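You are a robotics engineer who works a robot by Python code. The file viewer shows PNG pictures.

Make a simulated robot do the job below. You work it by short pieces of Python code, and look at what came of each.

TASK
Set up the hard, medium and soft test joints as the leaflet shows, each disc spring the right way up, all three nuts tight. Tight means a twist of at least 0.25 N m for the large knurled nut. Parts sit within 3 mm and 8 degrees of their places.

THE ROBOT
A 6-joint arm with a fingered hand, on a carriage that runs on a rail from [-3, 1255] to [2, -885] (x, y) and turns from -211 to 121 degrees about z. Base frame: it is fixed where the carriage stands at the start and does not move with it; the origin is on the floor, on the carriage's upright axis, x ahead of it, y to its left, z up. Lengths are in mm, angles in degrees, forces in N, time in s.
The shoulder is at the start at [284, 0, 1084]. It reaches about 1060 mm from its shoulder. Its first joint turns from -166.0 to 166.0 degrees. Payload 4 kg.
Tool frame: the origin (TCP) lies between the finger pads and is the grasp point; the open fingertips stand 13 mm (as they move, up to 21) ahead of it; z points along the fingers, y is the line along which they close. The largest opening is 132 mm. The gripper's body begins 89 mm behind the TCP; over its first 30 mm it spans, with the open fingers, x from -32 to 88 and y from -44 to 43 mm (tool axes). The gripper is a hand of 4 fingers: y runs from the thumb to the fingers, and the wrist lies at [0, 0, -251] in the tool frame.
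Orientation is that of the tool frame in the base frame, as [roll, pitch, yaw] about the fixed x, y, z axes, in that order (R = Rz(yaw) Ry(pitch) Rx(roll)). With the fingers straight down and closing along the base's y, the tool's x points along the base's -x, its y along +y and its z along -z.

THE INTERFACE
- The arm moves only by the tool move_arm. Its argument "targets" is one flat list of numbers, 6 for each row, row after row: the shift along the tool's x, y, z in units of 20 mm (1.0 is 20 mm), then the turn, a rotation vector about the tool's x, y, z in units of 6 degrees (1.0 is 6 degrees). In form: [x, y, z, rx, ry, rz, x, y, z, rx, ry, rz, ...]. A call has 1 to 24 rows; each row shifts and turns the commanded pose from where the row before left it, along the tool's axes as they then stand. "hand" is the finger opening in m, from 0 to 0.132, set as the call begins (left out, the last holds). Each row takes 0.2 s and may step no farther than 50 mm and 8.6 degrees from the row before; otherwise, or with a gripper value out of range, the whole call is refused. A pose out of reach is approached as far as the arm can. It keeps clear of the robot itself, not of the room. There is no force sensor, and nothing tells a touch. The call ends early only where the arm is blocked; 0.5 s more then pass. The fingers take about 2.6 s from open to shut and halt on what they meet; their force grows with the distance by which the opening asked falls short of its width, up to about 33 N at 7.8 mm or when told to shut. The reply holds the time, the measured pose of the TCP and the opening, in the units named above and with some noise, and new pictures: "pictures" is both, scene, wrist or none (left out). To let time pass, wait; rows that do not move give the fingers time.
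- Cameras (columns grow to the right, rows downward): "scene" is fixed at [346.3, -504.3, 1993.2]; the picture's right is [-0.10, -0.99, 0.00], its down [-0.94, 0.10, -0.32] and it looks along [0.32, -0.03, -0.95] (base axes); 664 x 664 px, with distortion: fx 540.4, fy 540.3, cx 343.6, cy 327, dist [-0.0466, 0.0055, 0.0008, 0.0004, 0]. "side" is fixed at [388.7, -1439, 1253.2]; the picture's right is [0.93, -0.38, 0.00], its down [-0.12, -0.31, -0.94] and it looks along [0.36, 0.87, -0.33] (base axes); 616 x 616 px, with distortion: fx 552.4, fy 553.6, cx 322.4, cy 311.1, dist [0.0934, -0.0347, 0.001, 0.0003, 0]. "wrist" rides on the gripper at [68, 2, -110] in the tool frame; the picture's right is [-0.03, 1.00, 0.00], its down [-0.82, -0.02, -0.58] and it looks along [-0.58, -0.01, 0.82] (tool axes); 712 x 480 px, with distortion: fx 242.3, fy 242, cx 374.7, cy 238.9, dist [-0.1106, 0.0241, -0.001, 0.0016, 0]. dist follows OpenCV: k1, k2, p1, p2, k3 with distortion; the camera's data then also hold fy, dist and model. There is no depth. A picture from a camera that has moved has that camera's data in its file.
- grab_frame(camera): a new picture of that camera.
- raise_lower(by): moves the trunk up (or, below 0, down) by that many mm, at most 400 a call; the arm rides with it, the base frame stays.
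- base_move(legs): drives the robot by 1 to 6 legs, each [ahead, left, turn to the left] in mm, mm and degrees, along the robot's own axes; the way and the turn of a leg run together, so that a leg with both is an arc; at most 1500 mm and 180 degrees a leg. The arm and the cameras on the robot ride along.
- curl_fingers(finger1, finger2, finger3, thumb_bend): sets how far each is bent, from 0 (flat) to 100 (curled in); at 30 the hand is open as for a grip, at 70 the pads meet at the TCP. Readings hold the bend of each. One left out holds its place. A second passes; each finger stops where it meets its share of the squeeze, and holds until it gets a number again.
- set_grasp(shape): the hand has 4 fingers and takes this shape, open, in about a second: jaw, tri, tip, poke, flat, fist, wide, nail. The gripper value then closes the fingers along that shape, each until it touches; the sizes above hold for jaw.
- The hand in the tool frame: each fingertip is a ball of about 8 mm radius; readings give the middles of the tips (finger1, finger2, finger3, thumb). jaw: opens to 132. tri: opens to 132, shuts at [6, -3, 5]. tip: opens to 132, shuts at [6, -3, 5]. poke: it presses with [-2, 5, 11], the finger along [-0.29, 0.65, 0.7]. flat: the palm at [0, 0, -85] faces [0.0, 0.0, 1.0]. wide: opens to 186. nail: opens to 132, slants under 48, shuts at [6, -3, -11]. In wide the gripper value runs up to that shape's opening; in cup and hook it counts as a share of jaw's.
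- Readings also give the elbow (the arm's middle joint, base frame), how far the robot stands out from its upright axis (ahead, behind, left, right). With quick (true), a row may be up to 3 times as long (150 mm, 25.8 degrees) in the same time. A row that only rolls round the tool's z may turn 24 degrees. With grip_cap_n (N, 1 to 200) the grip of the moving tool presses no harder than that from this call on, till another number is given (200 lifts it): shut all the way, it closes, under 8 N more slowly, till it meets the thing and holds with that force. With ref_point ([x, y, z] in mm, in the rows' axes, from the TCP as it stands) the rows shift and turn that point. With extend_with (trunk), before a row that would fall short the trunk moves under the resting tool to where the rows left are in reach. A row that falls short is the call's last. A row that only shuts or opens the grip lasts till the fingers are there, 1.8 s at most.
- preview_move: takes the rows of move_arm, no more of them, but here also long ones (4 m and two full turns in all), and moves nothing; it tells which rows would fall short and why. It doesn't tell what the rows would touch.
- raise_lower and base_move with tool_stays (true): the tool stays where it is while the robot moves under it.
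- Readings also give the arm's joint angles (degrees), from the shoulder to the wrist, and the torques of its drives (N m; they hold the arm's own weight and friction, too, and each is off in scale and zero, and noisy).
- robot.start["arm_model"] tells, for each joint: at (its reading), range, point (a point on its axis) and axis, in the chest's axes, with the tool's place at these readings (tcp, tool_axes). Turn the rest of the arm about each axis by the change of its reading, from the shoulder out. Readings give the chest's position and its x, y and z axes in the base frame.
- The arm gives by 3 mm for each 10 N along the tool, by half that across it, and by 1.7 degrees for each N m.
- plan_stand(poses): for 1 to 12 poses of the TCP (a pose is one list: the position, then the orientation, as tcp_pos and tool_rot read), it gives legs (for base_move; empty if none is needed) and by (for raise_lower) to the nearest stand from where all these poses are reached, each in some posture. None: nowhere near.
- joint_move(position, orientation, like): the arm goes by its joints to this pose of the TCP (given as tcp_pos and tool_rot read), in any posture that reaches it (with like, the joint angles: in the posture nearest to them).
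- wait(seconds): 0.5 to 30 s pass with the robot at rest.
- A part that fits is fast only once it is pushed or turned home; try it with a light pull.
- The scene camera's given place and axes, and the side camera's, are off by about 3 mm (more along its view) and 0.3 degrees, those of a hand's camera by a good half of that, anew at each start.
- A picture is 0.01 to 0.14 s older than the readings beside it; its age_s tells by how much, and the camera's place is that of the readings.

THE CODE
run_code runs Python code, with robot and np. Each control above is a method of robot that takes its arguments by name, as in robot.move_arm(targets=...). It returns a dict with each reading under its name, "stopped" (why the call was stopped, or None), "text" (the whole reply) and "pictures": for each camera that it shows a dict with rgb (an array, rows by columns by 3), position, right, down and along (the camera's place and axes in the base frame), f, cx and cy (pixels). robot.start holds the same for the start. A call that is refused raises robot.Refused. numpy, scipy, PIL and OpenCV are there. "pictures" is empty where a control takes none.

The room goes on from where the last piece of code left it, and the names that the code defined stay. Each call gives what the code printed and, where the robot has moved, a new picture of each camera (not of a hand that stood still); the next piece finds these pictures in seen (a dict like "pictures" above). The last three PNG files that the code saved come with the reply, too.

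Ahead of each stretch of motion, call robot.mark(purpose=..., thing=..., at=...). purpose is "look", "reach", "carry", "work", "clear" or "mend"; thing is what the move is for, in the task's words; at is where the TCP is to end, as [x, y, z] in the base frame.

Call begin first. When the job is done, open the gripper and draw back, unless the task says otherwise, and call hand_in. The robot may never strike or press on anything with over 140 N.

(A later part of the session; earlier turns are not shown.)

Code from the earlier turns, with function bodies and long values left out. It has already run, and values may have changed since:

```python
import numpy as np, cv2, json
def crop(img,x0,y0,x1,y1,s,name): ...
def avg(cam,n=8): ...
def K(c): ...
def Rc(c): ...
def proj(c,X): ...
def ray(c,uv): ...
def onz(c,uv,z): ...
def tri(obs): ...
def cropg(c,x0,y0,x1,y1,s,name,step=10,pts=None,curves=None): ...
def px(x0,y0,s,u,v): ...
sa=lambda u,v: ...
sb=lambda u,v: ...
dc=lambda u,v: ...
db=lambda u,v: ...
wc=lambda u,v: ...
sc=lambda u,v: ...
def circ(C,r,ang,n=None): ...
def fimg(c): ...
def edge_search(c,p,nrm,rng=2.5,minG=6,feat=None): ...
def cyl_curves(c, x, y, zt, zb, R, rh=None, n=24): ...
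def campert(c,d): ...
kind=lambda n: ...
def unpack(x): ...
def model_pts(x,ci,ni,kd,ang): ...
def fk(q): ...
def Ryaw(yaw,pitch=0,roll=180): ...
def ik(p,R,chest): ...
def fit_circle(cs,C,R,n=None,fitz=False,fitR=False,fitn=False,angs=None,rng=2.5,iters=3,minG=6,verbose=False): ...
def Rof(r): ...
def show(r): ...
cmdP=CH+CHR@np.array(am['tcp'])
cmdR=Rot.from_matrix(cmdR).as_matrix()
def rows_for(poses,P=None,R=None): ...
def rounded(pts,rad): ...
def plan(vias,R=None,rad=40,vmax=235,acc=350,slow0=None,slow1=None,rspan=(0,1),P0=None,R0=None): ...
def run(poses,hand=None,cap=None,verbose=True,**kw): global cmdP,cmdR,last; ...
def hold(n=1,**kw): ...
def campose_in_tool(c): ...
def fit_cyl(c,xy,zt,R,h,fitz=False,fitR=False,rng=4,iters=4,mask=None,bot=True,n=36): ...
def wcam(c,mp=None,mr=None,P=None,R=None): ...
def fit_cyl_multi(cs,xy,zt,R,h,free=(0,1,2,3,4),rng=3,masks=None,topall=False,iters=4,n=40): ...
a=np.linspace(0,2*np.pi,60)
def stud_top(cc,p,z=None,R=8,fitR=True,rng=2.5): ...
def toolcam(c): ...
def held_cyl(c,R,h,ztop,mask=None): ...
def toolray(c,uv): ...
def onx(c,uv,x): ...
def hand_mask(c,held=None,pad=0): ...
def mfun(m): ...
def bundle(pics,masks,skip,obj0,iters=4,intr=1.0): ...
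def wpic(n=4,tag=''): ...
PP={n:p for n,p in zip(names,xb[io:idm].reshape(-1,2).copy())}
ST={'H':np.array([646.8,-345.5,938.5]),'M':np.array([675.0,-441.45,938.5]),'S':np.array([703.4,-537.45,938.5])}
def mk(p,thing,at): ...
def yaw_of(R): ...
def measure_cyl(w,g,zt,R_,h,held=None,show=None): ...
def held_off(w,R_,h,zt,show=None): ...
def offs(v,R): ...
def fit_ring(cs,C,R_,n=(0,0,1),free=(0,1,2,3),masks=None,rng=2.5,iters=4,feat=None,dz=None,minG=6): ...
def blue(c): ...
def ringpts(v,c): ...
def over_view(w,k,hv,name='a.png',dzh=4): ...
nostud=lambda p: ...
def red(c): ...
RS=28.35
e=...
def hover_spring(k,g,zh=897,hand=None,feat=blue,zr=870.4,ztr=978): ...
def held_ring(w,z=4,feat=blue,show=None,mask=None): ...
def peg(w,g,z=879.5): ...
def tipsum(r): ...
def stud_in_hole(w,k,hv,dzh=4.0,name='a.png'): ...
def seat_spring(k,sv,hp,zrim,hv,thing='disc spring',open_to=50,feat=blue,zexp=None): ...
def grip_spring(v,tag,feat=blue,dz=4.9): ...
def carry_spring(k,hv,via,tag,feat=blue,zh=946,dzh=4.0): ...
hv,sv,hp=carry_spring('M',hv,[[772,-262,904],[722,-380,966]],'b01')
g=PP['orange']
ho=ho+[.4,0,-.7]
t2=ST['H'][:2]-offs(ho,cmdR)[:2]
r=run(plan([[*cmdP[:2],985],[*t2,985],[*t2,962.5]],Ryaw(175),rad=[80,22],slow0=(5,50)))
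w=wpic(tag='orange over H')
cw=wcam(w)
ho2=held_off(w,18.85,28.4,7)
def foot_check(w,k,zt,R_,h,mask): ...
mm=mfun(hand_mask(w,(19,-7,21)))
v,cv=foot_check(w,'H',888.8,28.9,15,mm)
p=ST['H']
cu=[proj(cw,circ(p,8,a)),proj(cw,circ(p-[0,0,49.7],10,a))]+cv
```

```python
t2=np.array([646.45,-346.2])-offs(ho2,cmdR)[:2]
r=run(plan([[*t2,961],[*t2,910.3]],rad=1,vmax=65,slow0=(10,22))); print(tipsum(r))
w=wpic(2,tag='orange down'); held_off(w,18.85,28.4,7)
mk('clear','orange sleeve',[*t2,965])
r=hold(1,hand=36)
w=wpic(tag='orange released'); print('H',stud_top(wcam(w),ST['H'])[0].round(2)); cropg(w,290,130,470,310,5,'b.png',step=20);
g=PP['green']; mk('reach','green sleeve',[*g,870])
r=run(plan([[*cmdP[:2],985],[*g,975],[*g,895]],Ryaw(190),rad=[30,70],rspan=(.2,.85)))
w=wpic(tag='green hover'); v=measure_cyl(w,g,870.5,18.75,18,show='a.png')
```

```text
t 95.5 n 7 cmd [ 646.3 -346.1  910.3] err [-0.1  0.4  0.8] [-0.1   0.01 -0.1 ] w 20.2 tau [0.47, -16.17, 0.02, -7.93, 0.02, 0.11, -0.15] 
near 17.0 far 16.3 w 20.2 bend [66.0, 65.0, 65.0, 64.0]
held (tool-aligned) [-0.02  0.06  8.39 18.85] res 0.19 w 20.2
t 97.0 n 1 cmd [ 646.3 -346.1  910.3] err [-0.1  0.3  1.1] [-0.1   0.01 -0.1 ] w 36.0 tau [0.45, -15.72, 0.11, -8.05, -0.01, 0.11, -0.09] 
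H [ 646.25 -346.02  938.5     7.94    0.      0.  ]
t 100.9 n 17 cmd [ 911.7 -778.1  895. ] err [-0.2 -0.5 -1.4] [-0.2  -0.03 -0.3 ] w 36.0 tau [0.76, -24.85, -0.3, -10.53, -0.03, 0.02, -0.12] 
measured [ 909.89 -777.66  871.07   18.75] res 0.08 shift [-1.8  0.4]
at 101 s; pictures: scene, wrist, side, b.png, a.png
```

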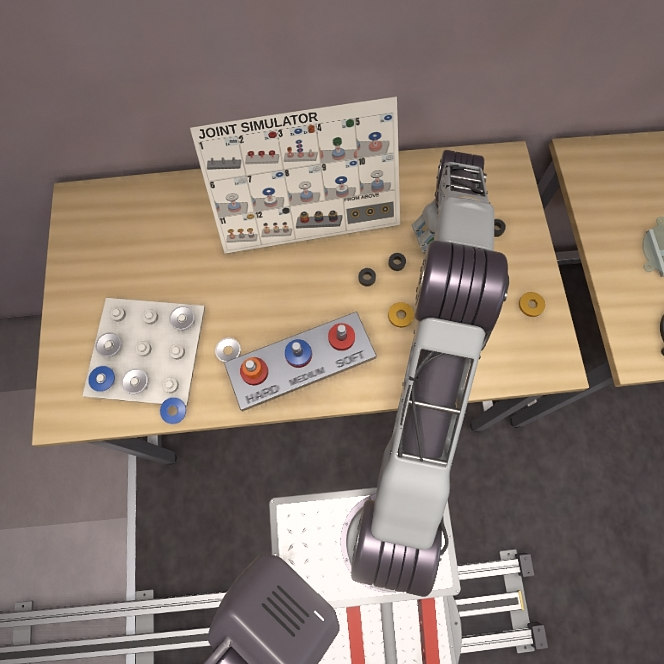

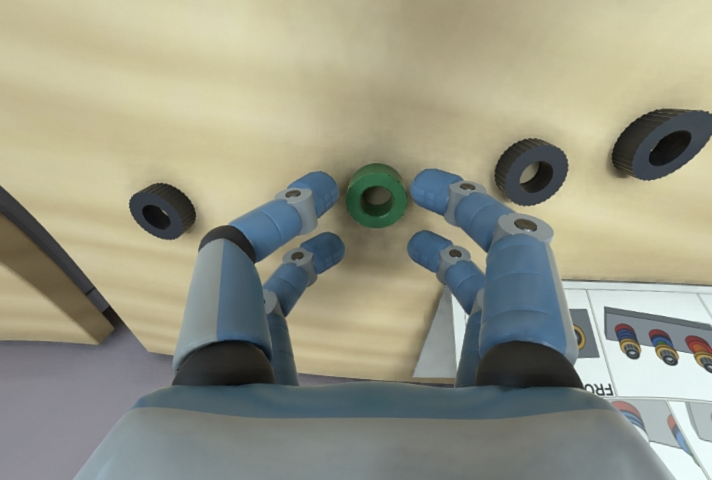

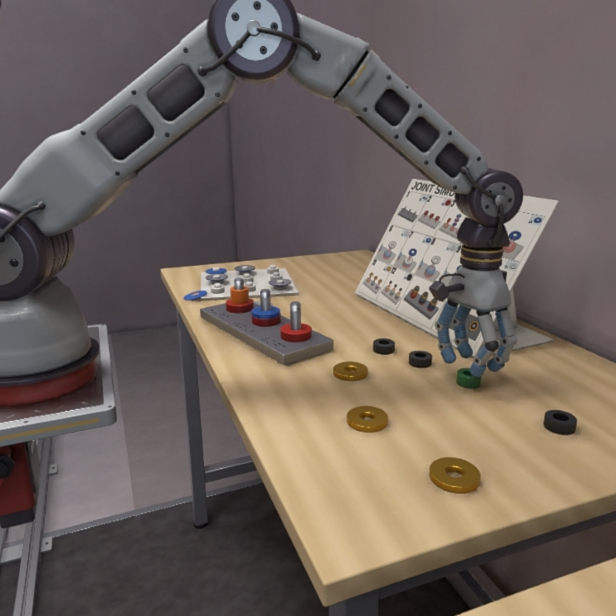

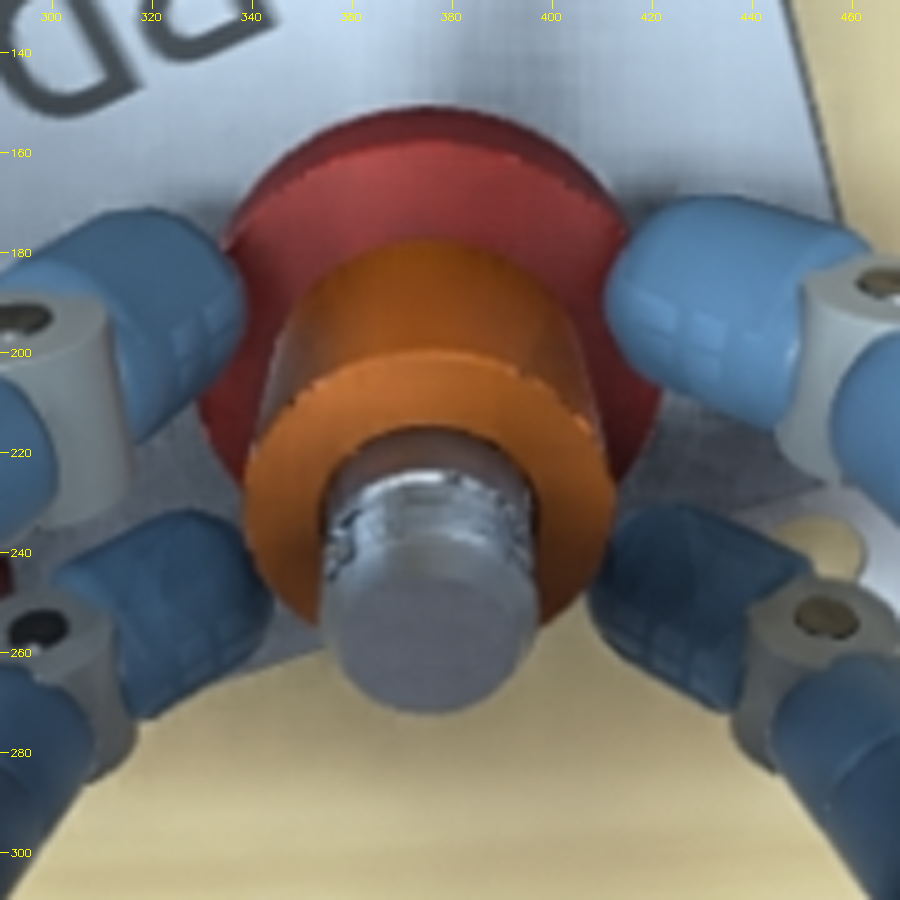

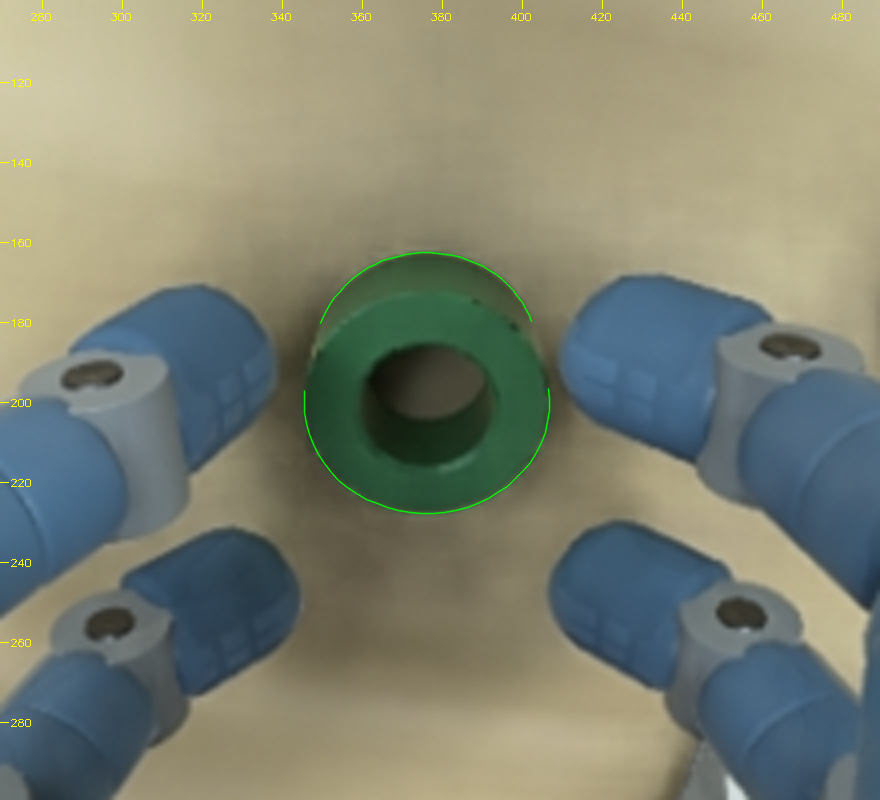

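```python
r=run(plan([[*(v[:2]-offs(np.array([.2,.1,0]),cmdR)[:2]),869.5]],vmax=70))
r=hold(1,hand=12,cap=6); print(tipsum(r))
w=wpic(tag='green grip'); ho=held_off(w,18.8,18,1.5,show='c.png')
assert 18<r['gripper_width']<24
ST['H'][:2]=[646.5,-346.0]
Rn=Ryaw(180); t2=np.array([675.2,-441.9])-offs(ho,Rn)[:2]
mk('carry','green sleeve',[*t2,917])
r=run(plan([[*cmdP[:2],985],[*t2,982],[*t2,958.5]],Rn,rad=[90,22],slow0=(5,50),rspan=(.15,.85))); print(tipsum(r))
w=wpic(tag='green over M'); cw=wcam(w); ho2=held_off(w,18.8,18,1.5)
print('H',stud_top(cw,ST['H'])[0].round(2))
mm=mfun(hand_mask(w,(19,-2,17)))
v,e,n_,O=fit_ring([cw],[*ST['M'][:2],895.5],RS,free=(0,1),masks=[mm],feat=blue); print('spring under',v.round(2),e)
p=np.array([*v[:2],938.5]);cu=[proj(cw,circ(p,8,a)),proj(cw,circ(p-[0,0,39],10,a)),ringpts(v,cw)]
cropg(w,310,130,445,275,7,'a.png',curves=cu);
```

```text
t 102.0 n 3 cmd [ 909.7 -777.8  869.5] err [-0.1 -0.6  0.2] [-0.2  -0.03 -0.3 ] w 36.0 tau [0.7, -25.08, -0.09, -9.68, -0.06, 0.04, -0.12] 
t 103.1 n 1 cmd [ 909.7 -777.8  869.5] err [-0.9 -2.1  0.5] [-0.18 -0.13 -0.3 ] w 17.6 tau [0.41, -25.1, -0.27, -9.53, -0.03, -0.02, -0.12] 
near 14.0 far 20.2 w 17.6 bend [66.0, 64.0, 64.0, 65.0]
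held (tool-aligned) [ 1.34e+00 -3.90e-01  1.00e-02  1.88e+01] res 0.07 w 17.6
Traceback (most recent call last):
  File "code52", line 5, in <module>
    assert 18<r['gripper_width']<24
           ^^^^^^^^^^^^^^^^^^^^^^^^
AssertionError
at 103 s; pictures: scene, wrist, side, c.png
```

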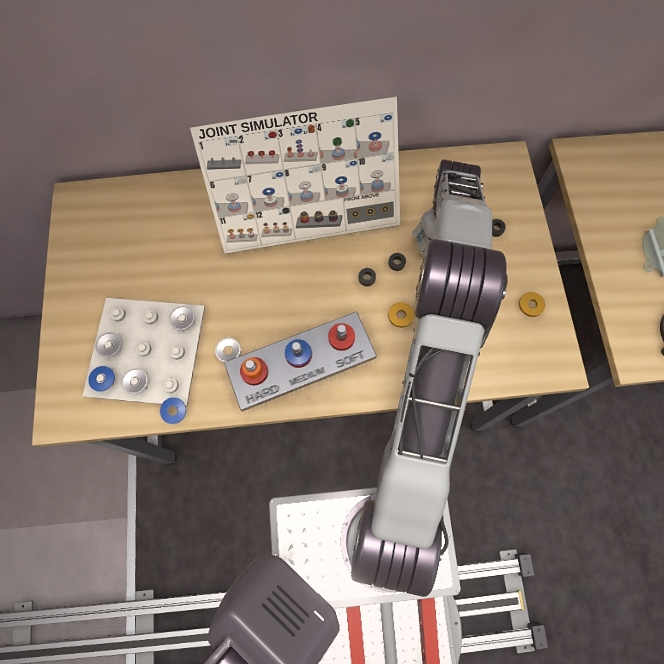

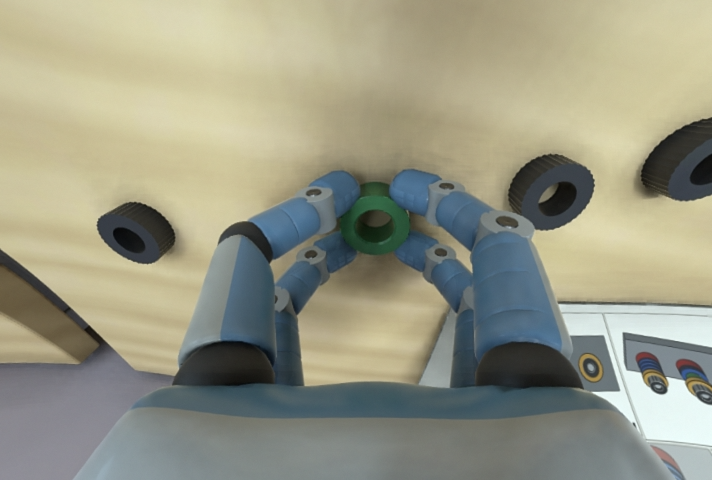

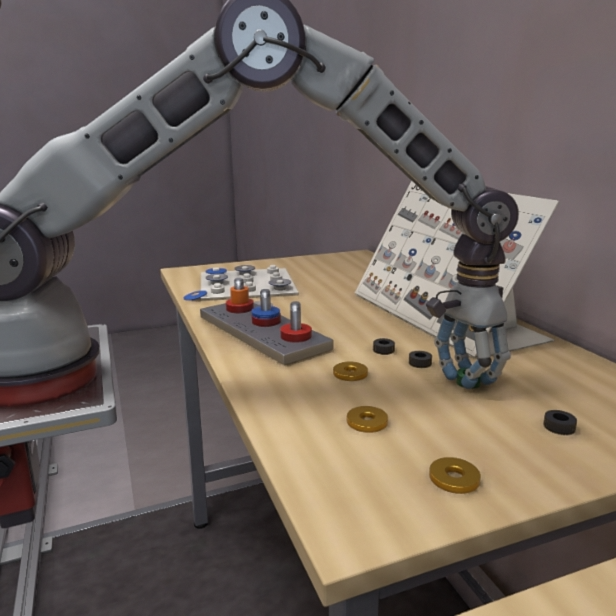

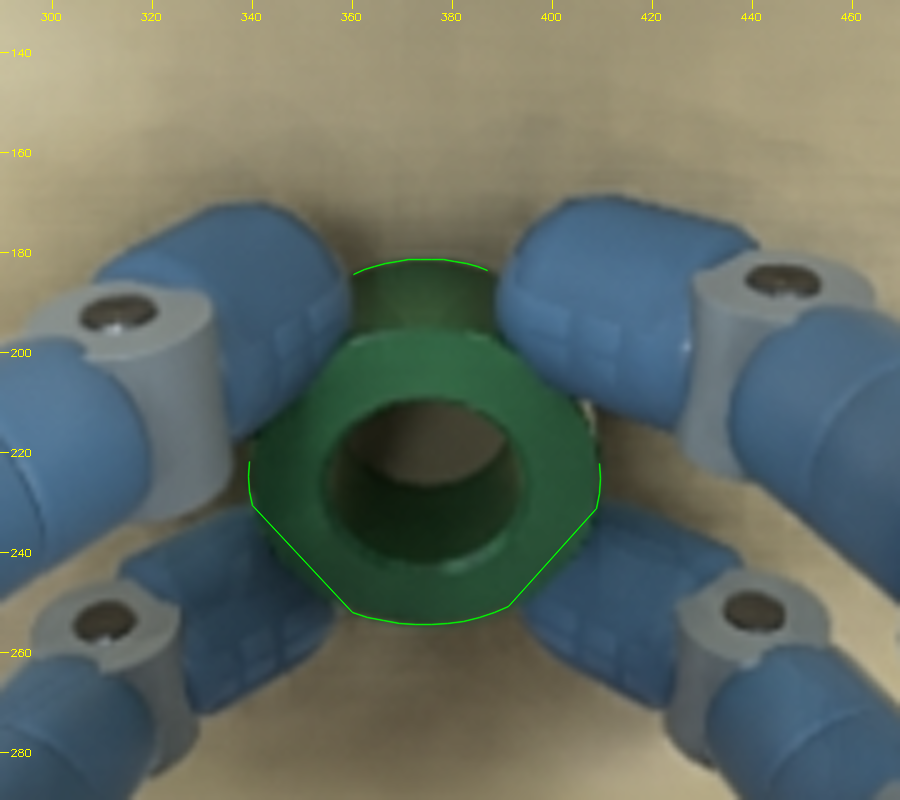

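```python
ST['H'][:2]=[646.5,-346.0]
Rn=Ryaw(180); t2=np.array([675.2,-441.9])-offs(ho,Rn)[:2]
mk('carry','green sleeve',[*t2,917])
r=run(plan([[*cmdP[:2],950],[t2[0]+70,t2[1]-70,982],[*t2,982],[*t2,960]],Rn,rad=[60,50,20],slow0=(5,50),rspan=(.15,.85))); print(tipsum(r))
w=wpic(tag='green over M'); cw=wcam(w); ho2=held_off(w,18.8,18,0.5)
print('H',stud_top(cw,ST['H'])[0].round(2))
mm=mfun(hand_mask(w,(19,-2,17)))
v,e,n_,O=fit_ring([cw],[*ST['M'][:2],895.5],RS,free=(0,1),masks=[mm],feat=blue); print('spring under',v.round(2),e)
p=np.array([*v[:2],938.5]);cu=[proj(cw,circ(p,8,a)),proj(cw,circ(p-[0,0,39],10,a)),ringpts(v,cw)]
cropg(w,310,130,445,275,7,'a.png',curves=cu);
```

```text
t 106.3 n 14 cmd [ 673.9 -441.5  960. ] err [-0.8  0.3  0. ] [-0.2 -0.1 -0.2] w 18.1 tau [0.69, -13.8, 0.07, -9.43, 0.04, 0.22, -0.14] 
near 11.4 far 19.2 w 18.1 bend [67.0, 65.0, 64.0, 65.0]
held (tool-aligned) [ 1.61 -0.19  0.32 18.8 ] res 0.09 w 18.1
H [ 647.84 -345.38  938.5     8.01    0.      0.  ]
spring under [ 675.2  -442.71  895.5    28.35    0.      0.  ] 0.2554675308035092
at 106 s; pictures: scene, wrist, side, a.png
```

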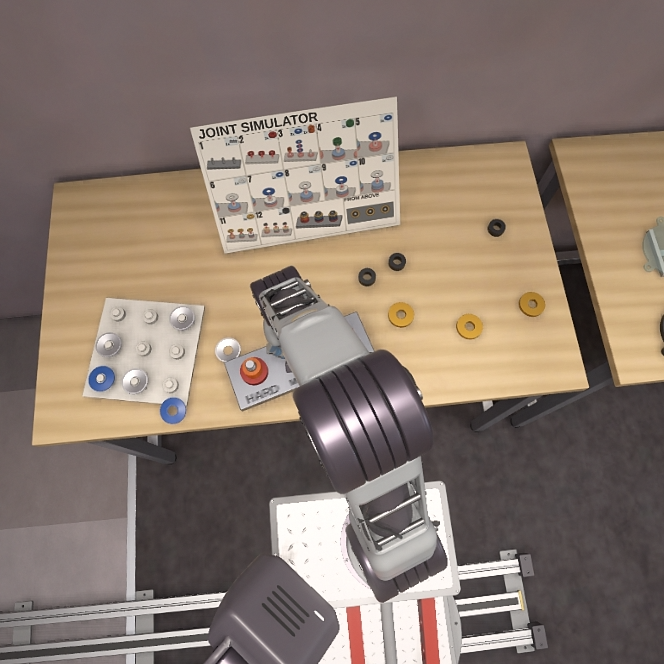

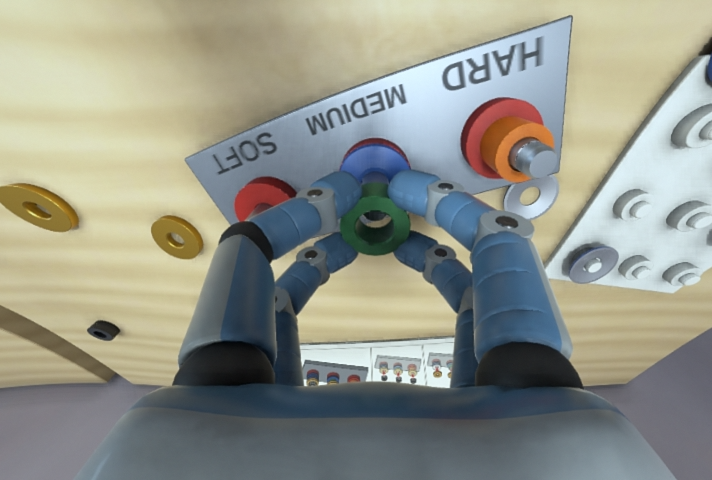

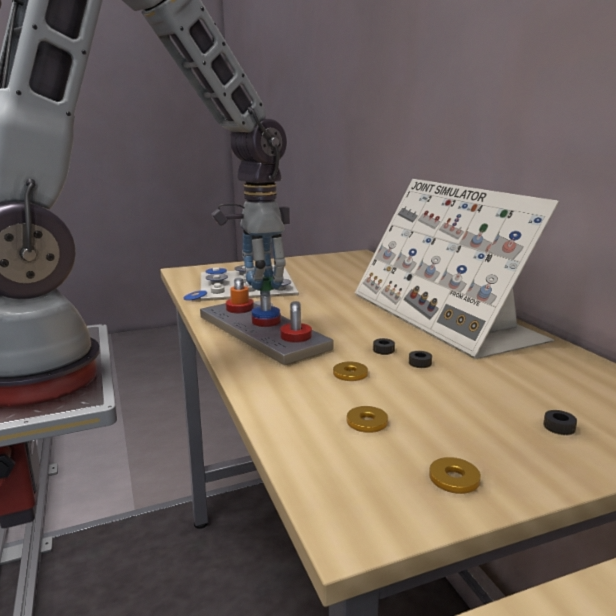

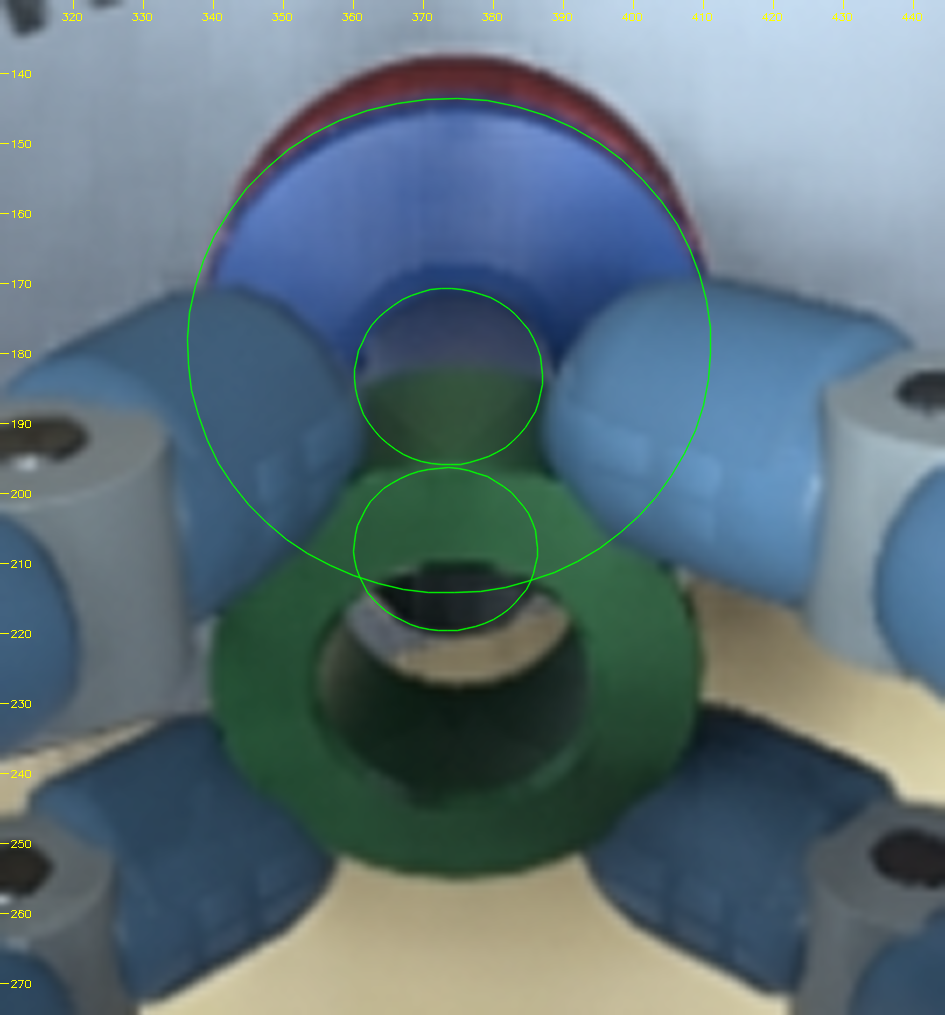

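```python
t2=np.array([675.55,-441.9])-offs(ho2,cmdR)[:2]
r=run(plan([[*t2,958.5],[*t2,917.8]],rad=1,vmax=65,slow0=(11,22))); print(tipsum(r))
w=wpic(2,tag='green down'); held_off(w,18.8,18,0.3)
mk('clear','green sleeve',[*t2,965])
r=hold(1,hand=50)
w=wpic(tag='green released'); print('M',stud_top(wcam(w),ST['M'])[0].round(2)); cropg(w,290,130,470,310,5,'b.png',step=20);
print(held_cyl(w,18.8,18,0,mask=lambda p:~((abs(p[:,0]-376)<22)&(p[:,1]>230)))[0].round(2))
v,w=hover_spring('b20',np.array([666.2,-14.6]),ztr=982)
wL=w
```

```text
t 107.8 n 6 cmd [ 673.9 -441.7  917.8] err [-1.1 -0.9  0. ] [-0.2  0.1 -0.1] w 18.1 tau [0.65, -16.15, 0.03, -10.0, -0.16, -0.8, -0.1] 
near 11.4 far 19.2 w 18.1 bend [67.0, 65.0, 64.0, 65.0]
held (tool-aligned) [ 0.26  0.17  3.19 18.8 ] res 0.19 w 18.1
t 109.4 n 1 cmd [ 673.9 -441.7  917.8] err [-1.1 -0.9  0.3] [-0.1  0.  -0.2] w 51.4 tau [0.39, -14.32, 0.07, -7.68, 0.01, 0.13, -0.1] 
M [ 674.48 -441.8   938.5     7.97    0.      0.  ]
[ 0.96 -0.22 -0.72 18.8 ]
t 112.9 n 15 cmd [666.2 -14.6 897. ] err [-1.2  0.5  1.7] [-0.06 -0.29 -0.  ] w 51.0 tau [0.63, -25.97, 0.08, -10.28, 0.02, 0.03, -0.16] 
b20 [666.35 -17.75 870.06] 0.06 shift [ 0.1 -3.1]
at 113 s; pictures: scene, wrist, side, b.png, a.png
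```

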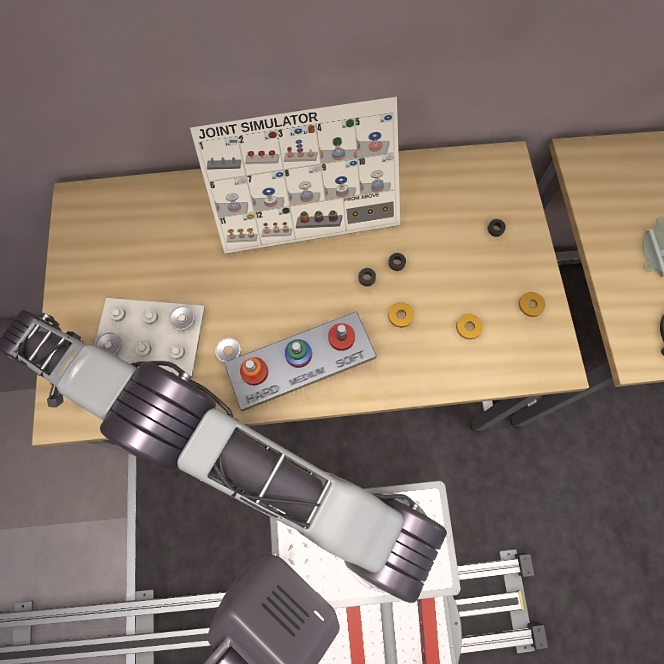

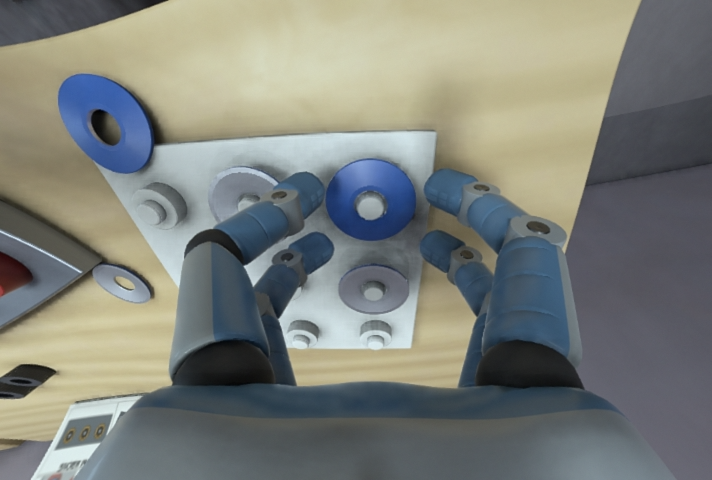

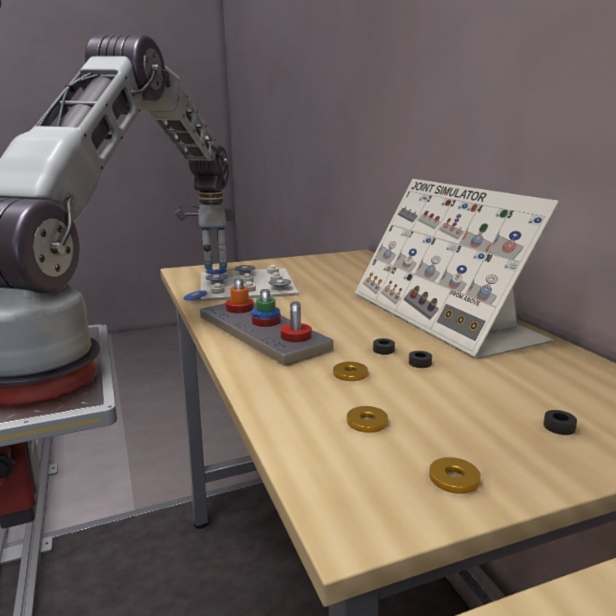

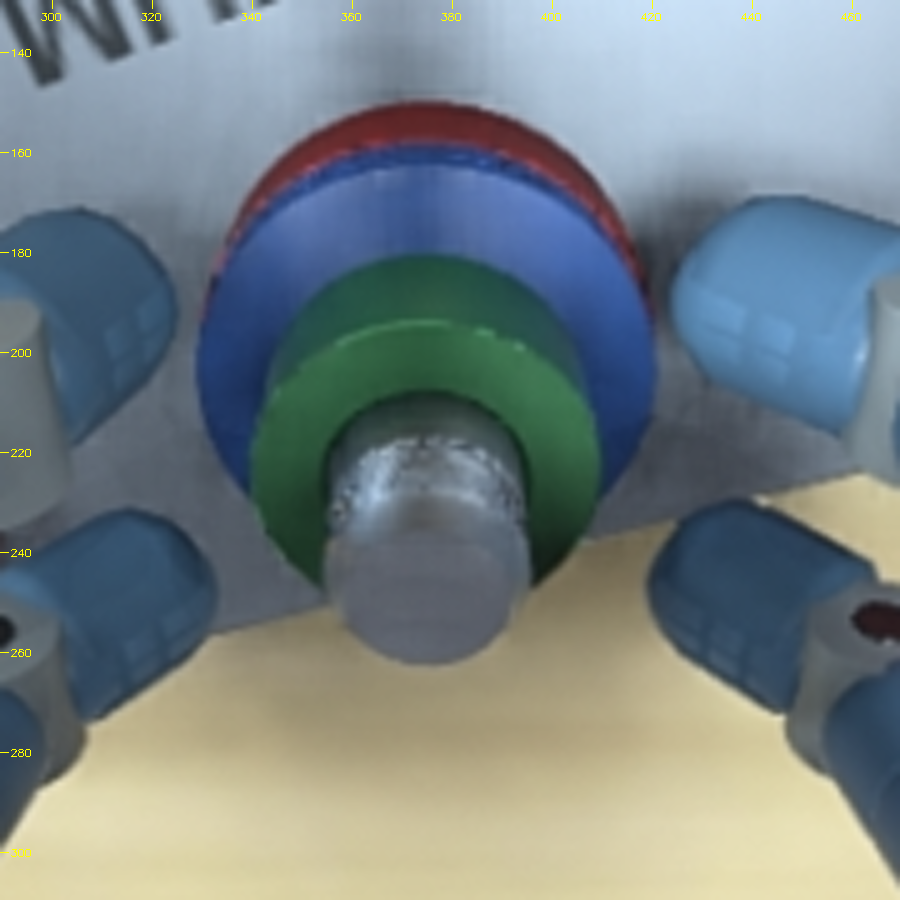

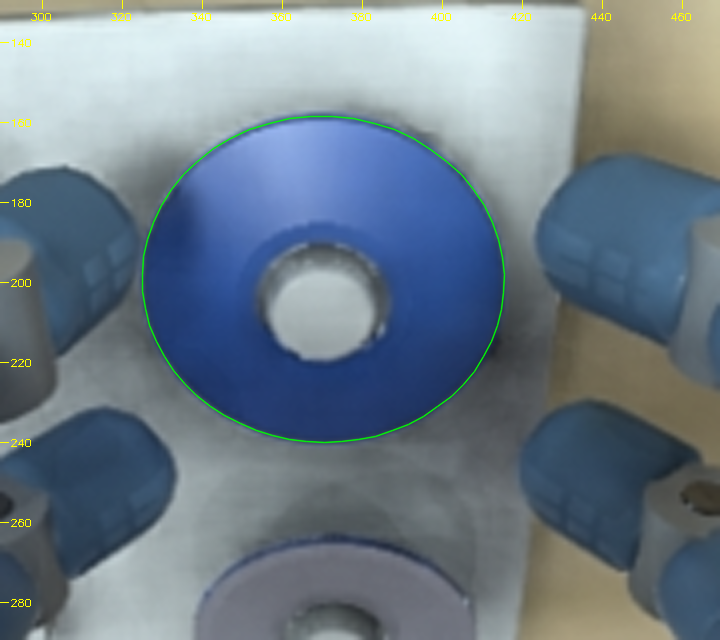

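```python
def grip_spring(v,tag,feat=blue,dz=4.9):
    p=v[:2]-offs(np.array([.6,.1,0]),cmdR)[:2]
    r=run(plan([[*p,v[2]+dz+15],[*p,v[2]+dz]],rad=6,vmax=55))
    r=hold(1,hand=38.5,cap=3); print(tipsum(r))
    w=wpic(2,tag=tag+' grip'); hv=held_ring(w,feat=feat,show='c.png')
    assert 39.5<r['gripper_width']<44 and abs(hv[2]+4.8)<1.6 and np.abs(np.degrees(hv[4:])).max()<3.5
    return hv
hv=grip_spring(v,'b20')
ST['S'][:2]=[703.7,-537.6]
hv,sv,hp=carry_spring('S',hv,[[745,-290,904],[750,-460,966]],'b20')
```

```text
t 113.8 n 3 cmd [665.7 -17.7 875. ] err [0.8 0.9 0.2] [-0.06 -0.29 -0.  ] w 51.0 tau [0.58, -25.7, 0.07, -10.31, -0.04, 0.06, -0.12] 
t 114.5 n 1 cmd [665.7 -17.7 875. ] err [0.8 0.8 0.1] [-0.06 -0.29 -0.  ] w 43.5 tau [0.58, -25.93, -0.06, -10.66, 0.01, 0.06, -0.08] 
near 42.8 far 41.8 w 43.5 bend [57.0, 58.0, 57.0, 57.0]
held ring [ 0.69 -0.09 -5.5 ] 0.19 | with tilt [ 0.83 -0.16 -5.81] [-0.4 -0.7] 0.04 n 65 w 43.5
t 119.3 n 21 cmd [ 702.9 -537.3  946. ] err [-1.8 -0.6  0.1] [-0.06 -0.29 -0.  ] w 42.1 tau [0.35, -13.82, 0.04, -8.79, -0.11, 0.1, -0.01] 
near 41.4 far 41.8 w 42.1 bend [57.0, 58.0, 57.0, 57.0]
held ring [ 0.24 -0.3  -4.83] 0.27 | with tilt [ 0.87 -0.3  -6.21] [-1.8 -0.6] 0.03 n 64 w 42.1
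stud through hole [ 703.14 -538.09] 0.2 52 hole at [ 703.58 -537.76  943.79]
at 119 s; pictures: scene, wrist, side, c.png, a.png
```

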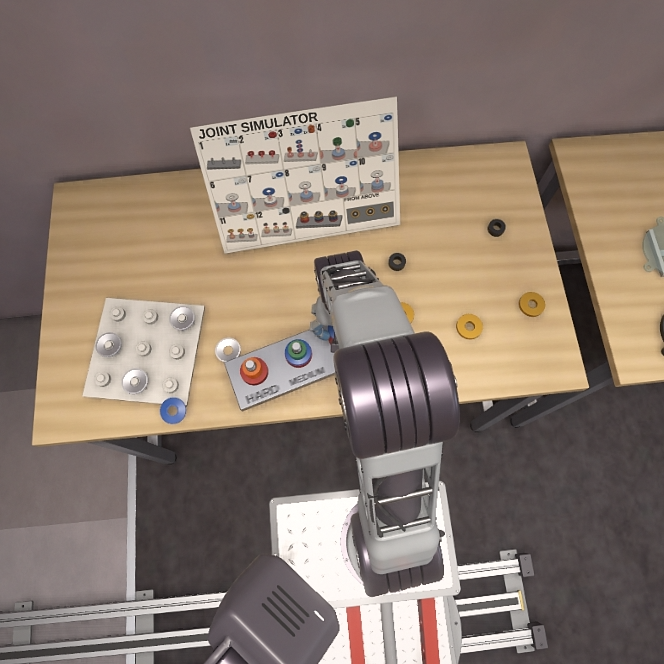

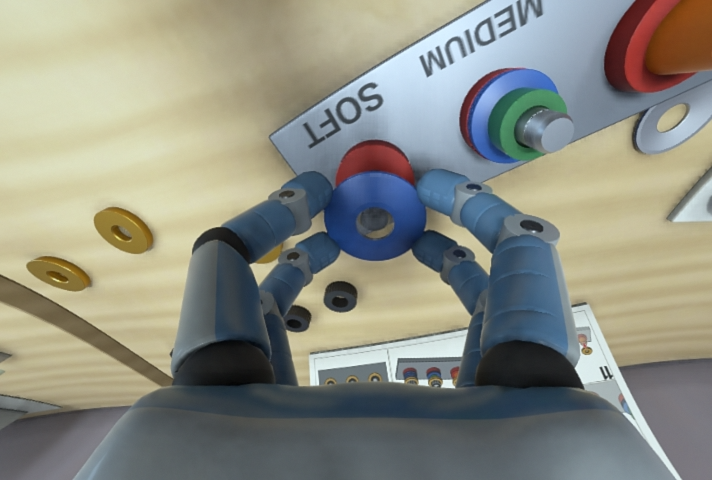

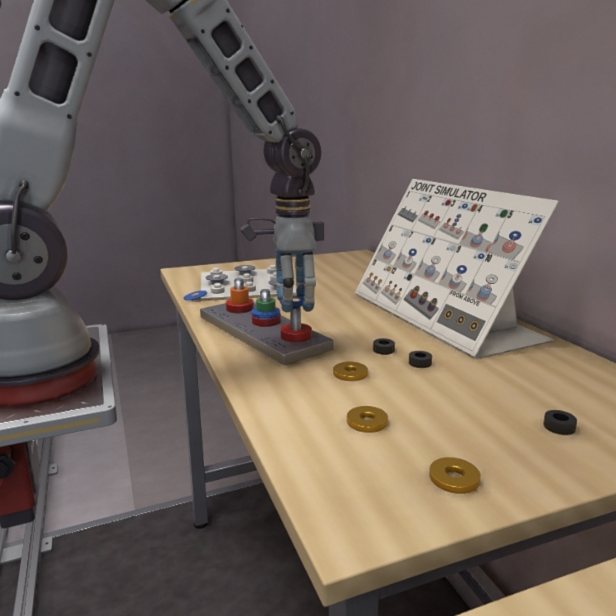

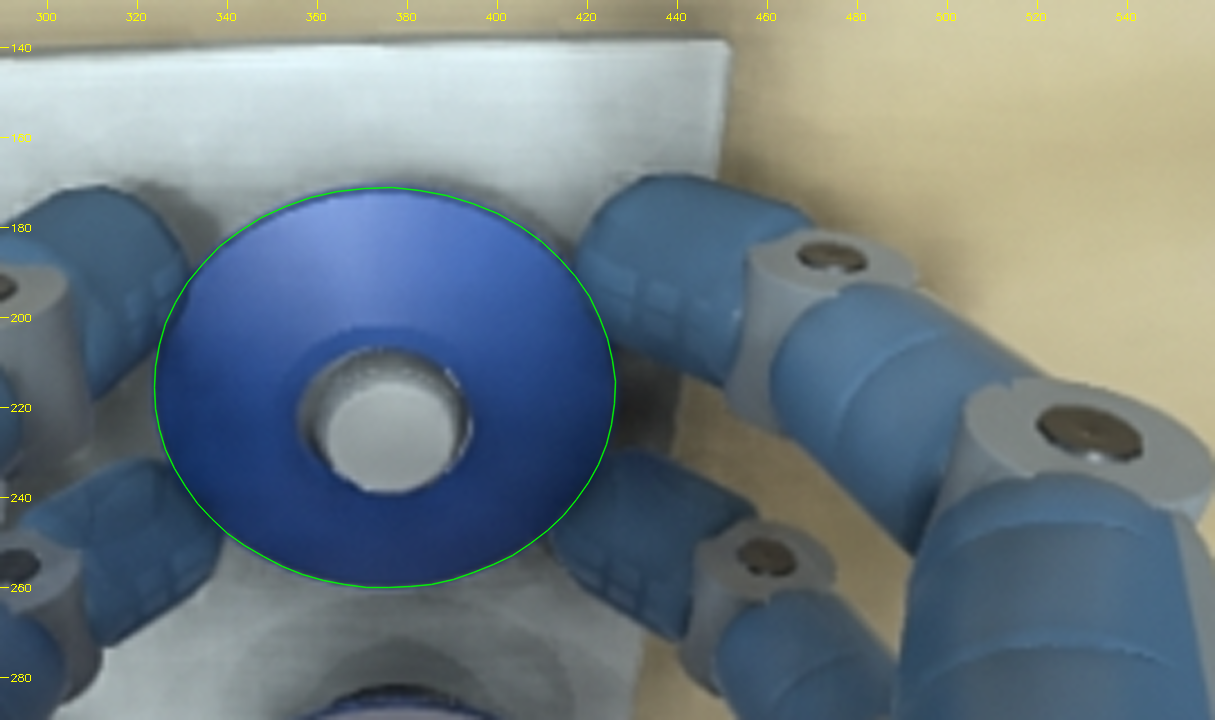

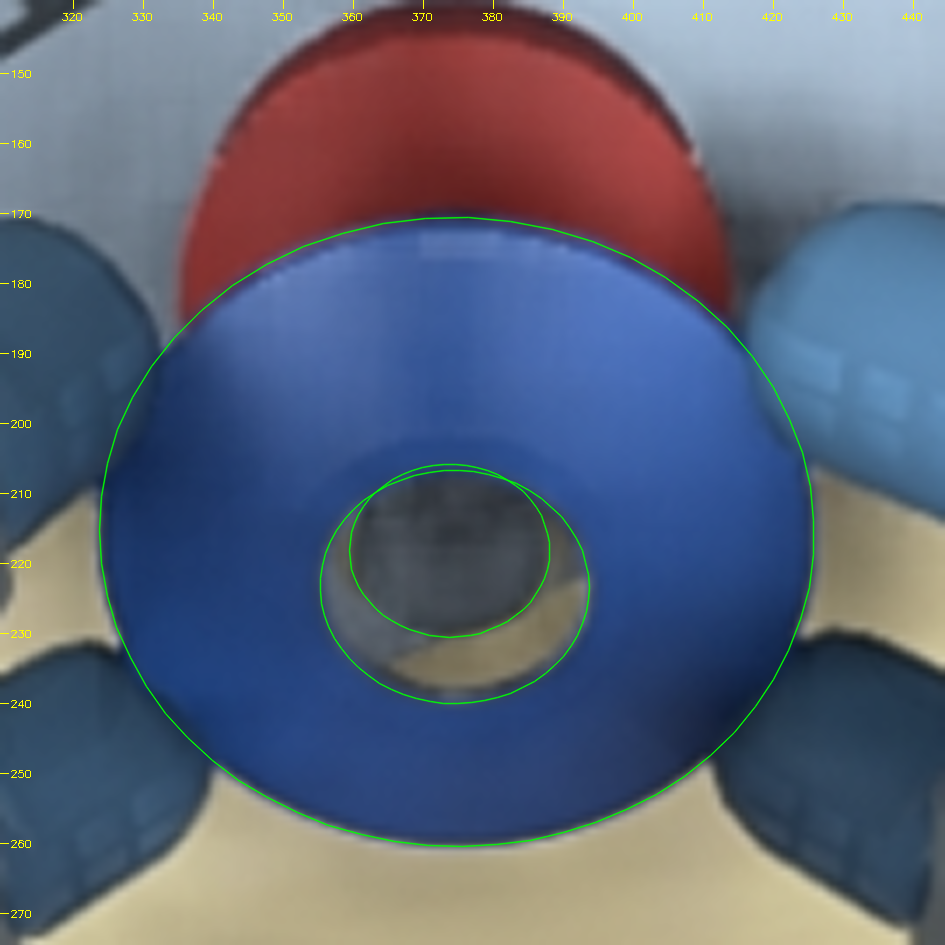

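```python
w=seat_spring('S',sv,hp,894.2,hv,zexp=890,open_to=52)
g=np.array([706.5,-286.5]); mk('mend','fallen disc spring',[*g,866])
r=run(plan([[*cmdP[:2],975],[g[0]+15,g[1]-60,975],[*g,950],[*g,893]],Ryaw(196.4),rad=[38,40,25],rspan=(.2,.8)))
w=wpic(6,tag='sD hover'); cw=wcam(w); m=mfun(hand_mask(w,pad=-1))
v,e,n_,O=fit_ring([cw],[*g,856.5],RS,free=(0,1),masks=[m],rng=4)
v,e,n_,O=fit_ring([cw],v[:3],RS,free=(0,1,2),masks=[m],rng=2);print(v[:3].round(2),round(e,2))
vh,e,n_,O=fit_ring([cw],v[:3]-[0,0,3],10.4,free=(0,1,3),masks=[m],rng=2);print(vh[:4].round(2),round(e,2))
cropg(w,270,110,490,290,5,'a.png',curves=[ringpts(v,cw),ringpts(vh,cw)],step=20);
```

```text
t 121.1 n 6 cmd [ 702.5 -537.6  900.4] err [-0.4 -1.   0.4] [-0.06 -0.29 -0.  ] w 42.2 tau [0.22, -15.5, 0.05, -6.73, 0.09, 0.33, -0.1] 
near 41.4 far 41.0 w 42.2 bend [58.0, 58.0, 57.0, 57.0]
held ring [ 0.6  -0.36 -5.56] 0.24 | with tilt [ 1.03 -0.41 -6.07] [-2.1 -0.9] 0.07 n 45 w 42.2
t 122.2 n 1 cmd [ 702.5 -537.6  900.4] err [-0.6 -1.   0.6] [-0.06 -0.29 -0.  ] w 50.6 tau [0.46, -15.51, 0.1, -7.48, 0.01, 0.09, -0.09] 
seated rim [ 703.76 -538.53  888.5 ] 0.22
t 125.1 n 12 cmd [ 706.5 -286.5  893. ] err [-0.3 -0.9  1.3] [-0.16 -0.15  0.2 ] w 51.1 tau [0.6, -19.57, 0.04, -8.24, 0.02, 0.0, -0.17] 
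[ 707.54 -286.98  853.96] 0.07
[ 707.53 -286.97  850.96   10.76] 0.08
at 125 s; pictures: scene, wrist, side, b.png, a.png
```

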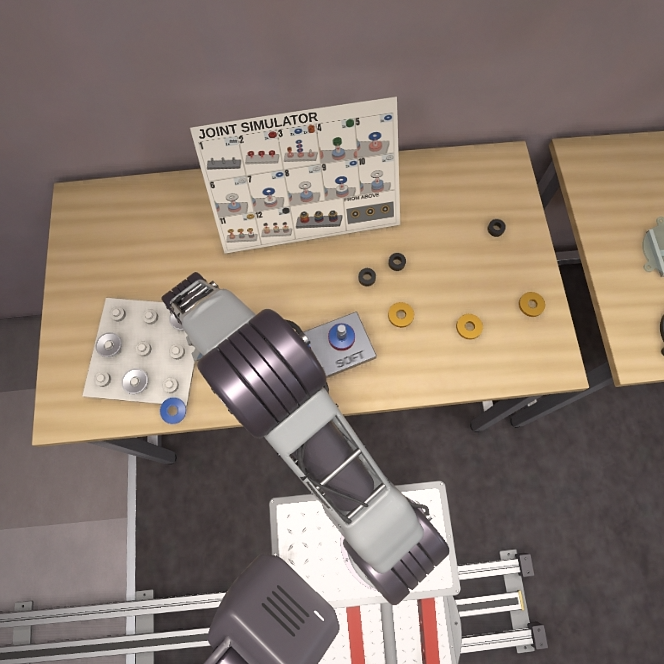

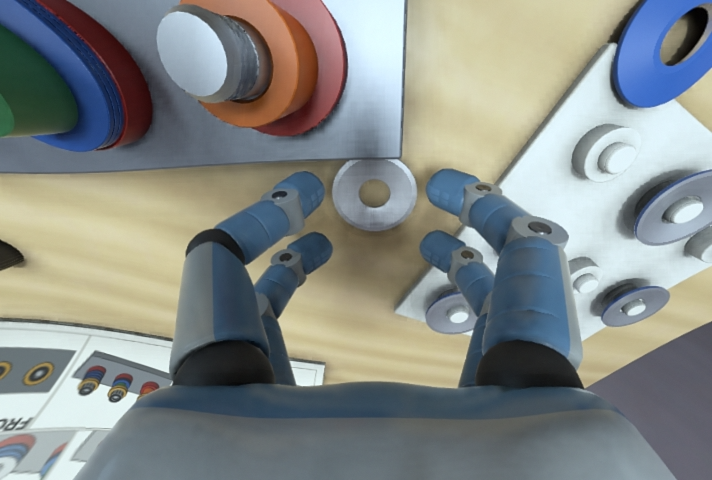

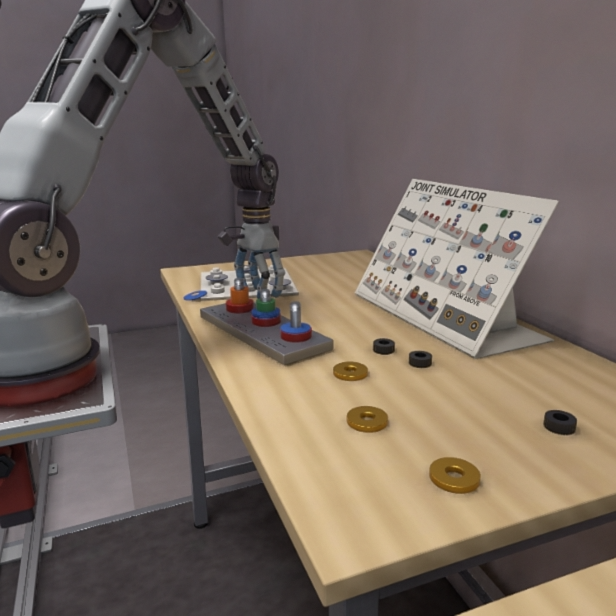

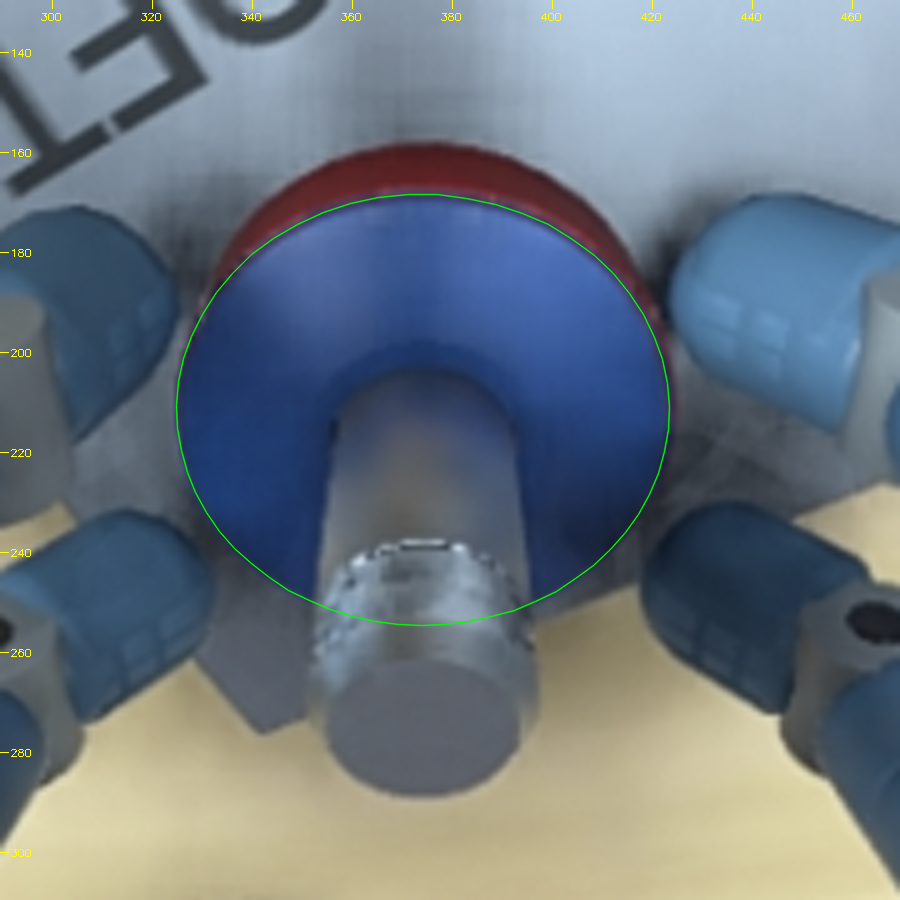

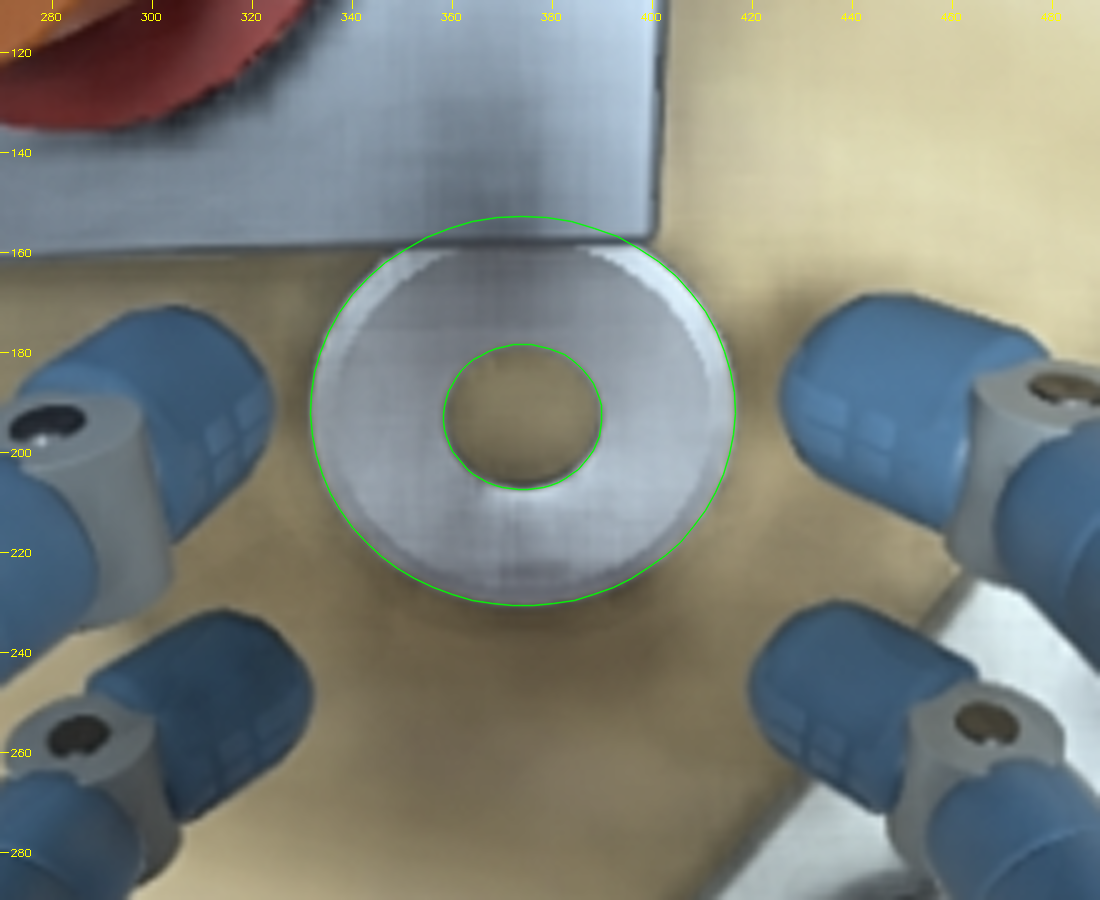

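```python
v,e,n_,O=fit_ring([cw],[707,-287,856],28.0,free=(0,1,2),masks=[m],rng=2);print(v[:3].round(2),round(e,2))
E=onz(cw,[(280,160.5),(395,158.2)],873.4); Et=(E-v[:3])@cmdR; print(E.round(1),Et.round(1))
print('tray corner',((onz(cw,[(394,314),(440,258)],857)-v[:3])@cmdR).round(1))
sD=v.copy(); wsD=w
```

```text
[ 706.71 -287.19  855.79] 0.07
[[ 691.7 -344.3  873.4]
 [ 674.8 -284.1  873.4]] [[ 30.6 -50.6 -17.6]
 [ 29.7  12.  -17.6]]
tray corner [[-123.    16.2   -1.2]
 [ -53.9   50.6   -1.2]]
at 125 s; pictures: none, as the robot has not moved
```

```python
p=v[:2]-offs(np.array([-.1,0,0]),cmdR)[:2]
r=run(plan([[*p,886],[*p,866]],rad=3,vmax=45,slow1=(5,15))); show(r)
w=wpic(4,tag='sD low'); cw=wcam(w); m=mfun(hand_mask(w,pad=-1.5))
v,e,n_,O=fit_ring([cw],sD[:3],28,free=(0,1,2),masks=[lambda p:m(p)&(p[:,1]>178)],rng=2);print(v[:3].round(2),round(e,2),cmdR.T@(v[:3]-cmdP))
cropg(w,270,130,490,300,5,'a.png',curves=[ringpts(v,cw)],step=20);
```

```text
t 126.3 n 5 cmd [ 706.8 -287.2  866. ] err [ 0.8 -0.   1.8] [-0.16 -0.15  0.2 ] w 51.1 tau [0.0, -19.57, -0.19, -7.89, -0.02, 0.05, -0.04] 
t 126.3 tcp [707.6, -287.2, 867.8] rot [-179.8, 0.1, -163.4] w 51.1 stop None
   tips [[17.7, 33.4, 4.8], [-17.7, 32.6, 5.0], [-18.4, -34.4, 4.5], [18.6, -32.8, 4.9]] 
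   q [-35.2, 34.7, 0.0, 112.0, -0.4, 33.3, -71.2] tau [0.0, -19.57, -0.19, -7.89, -0.02, 0.05, -0.04]
[ 706.73 -287.42  854.77] 0.08 [ 0.14747228 -0.22164071 11.23086419]
at 126 s; pictures: scene, wrist, side, a.png
```

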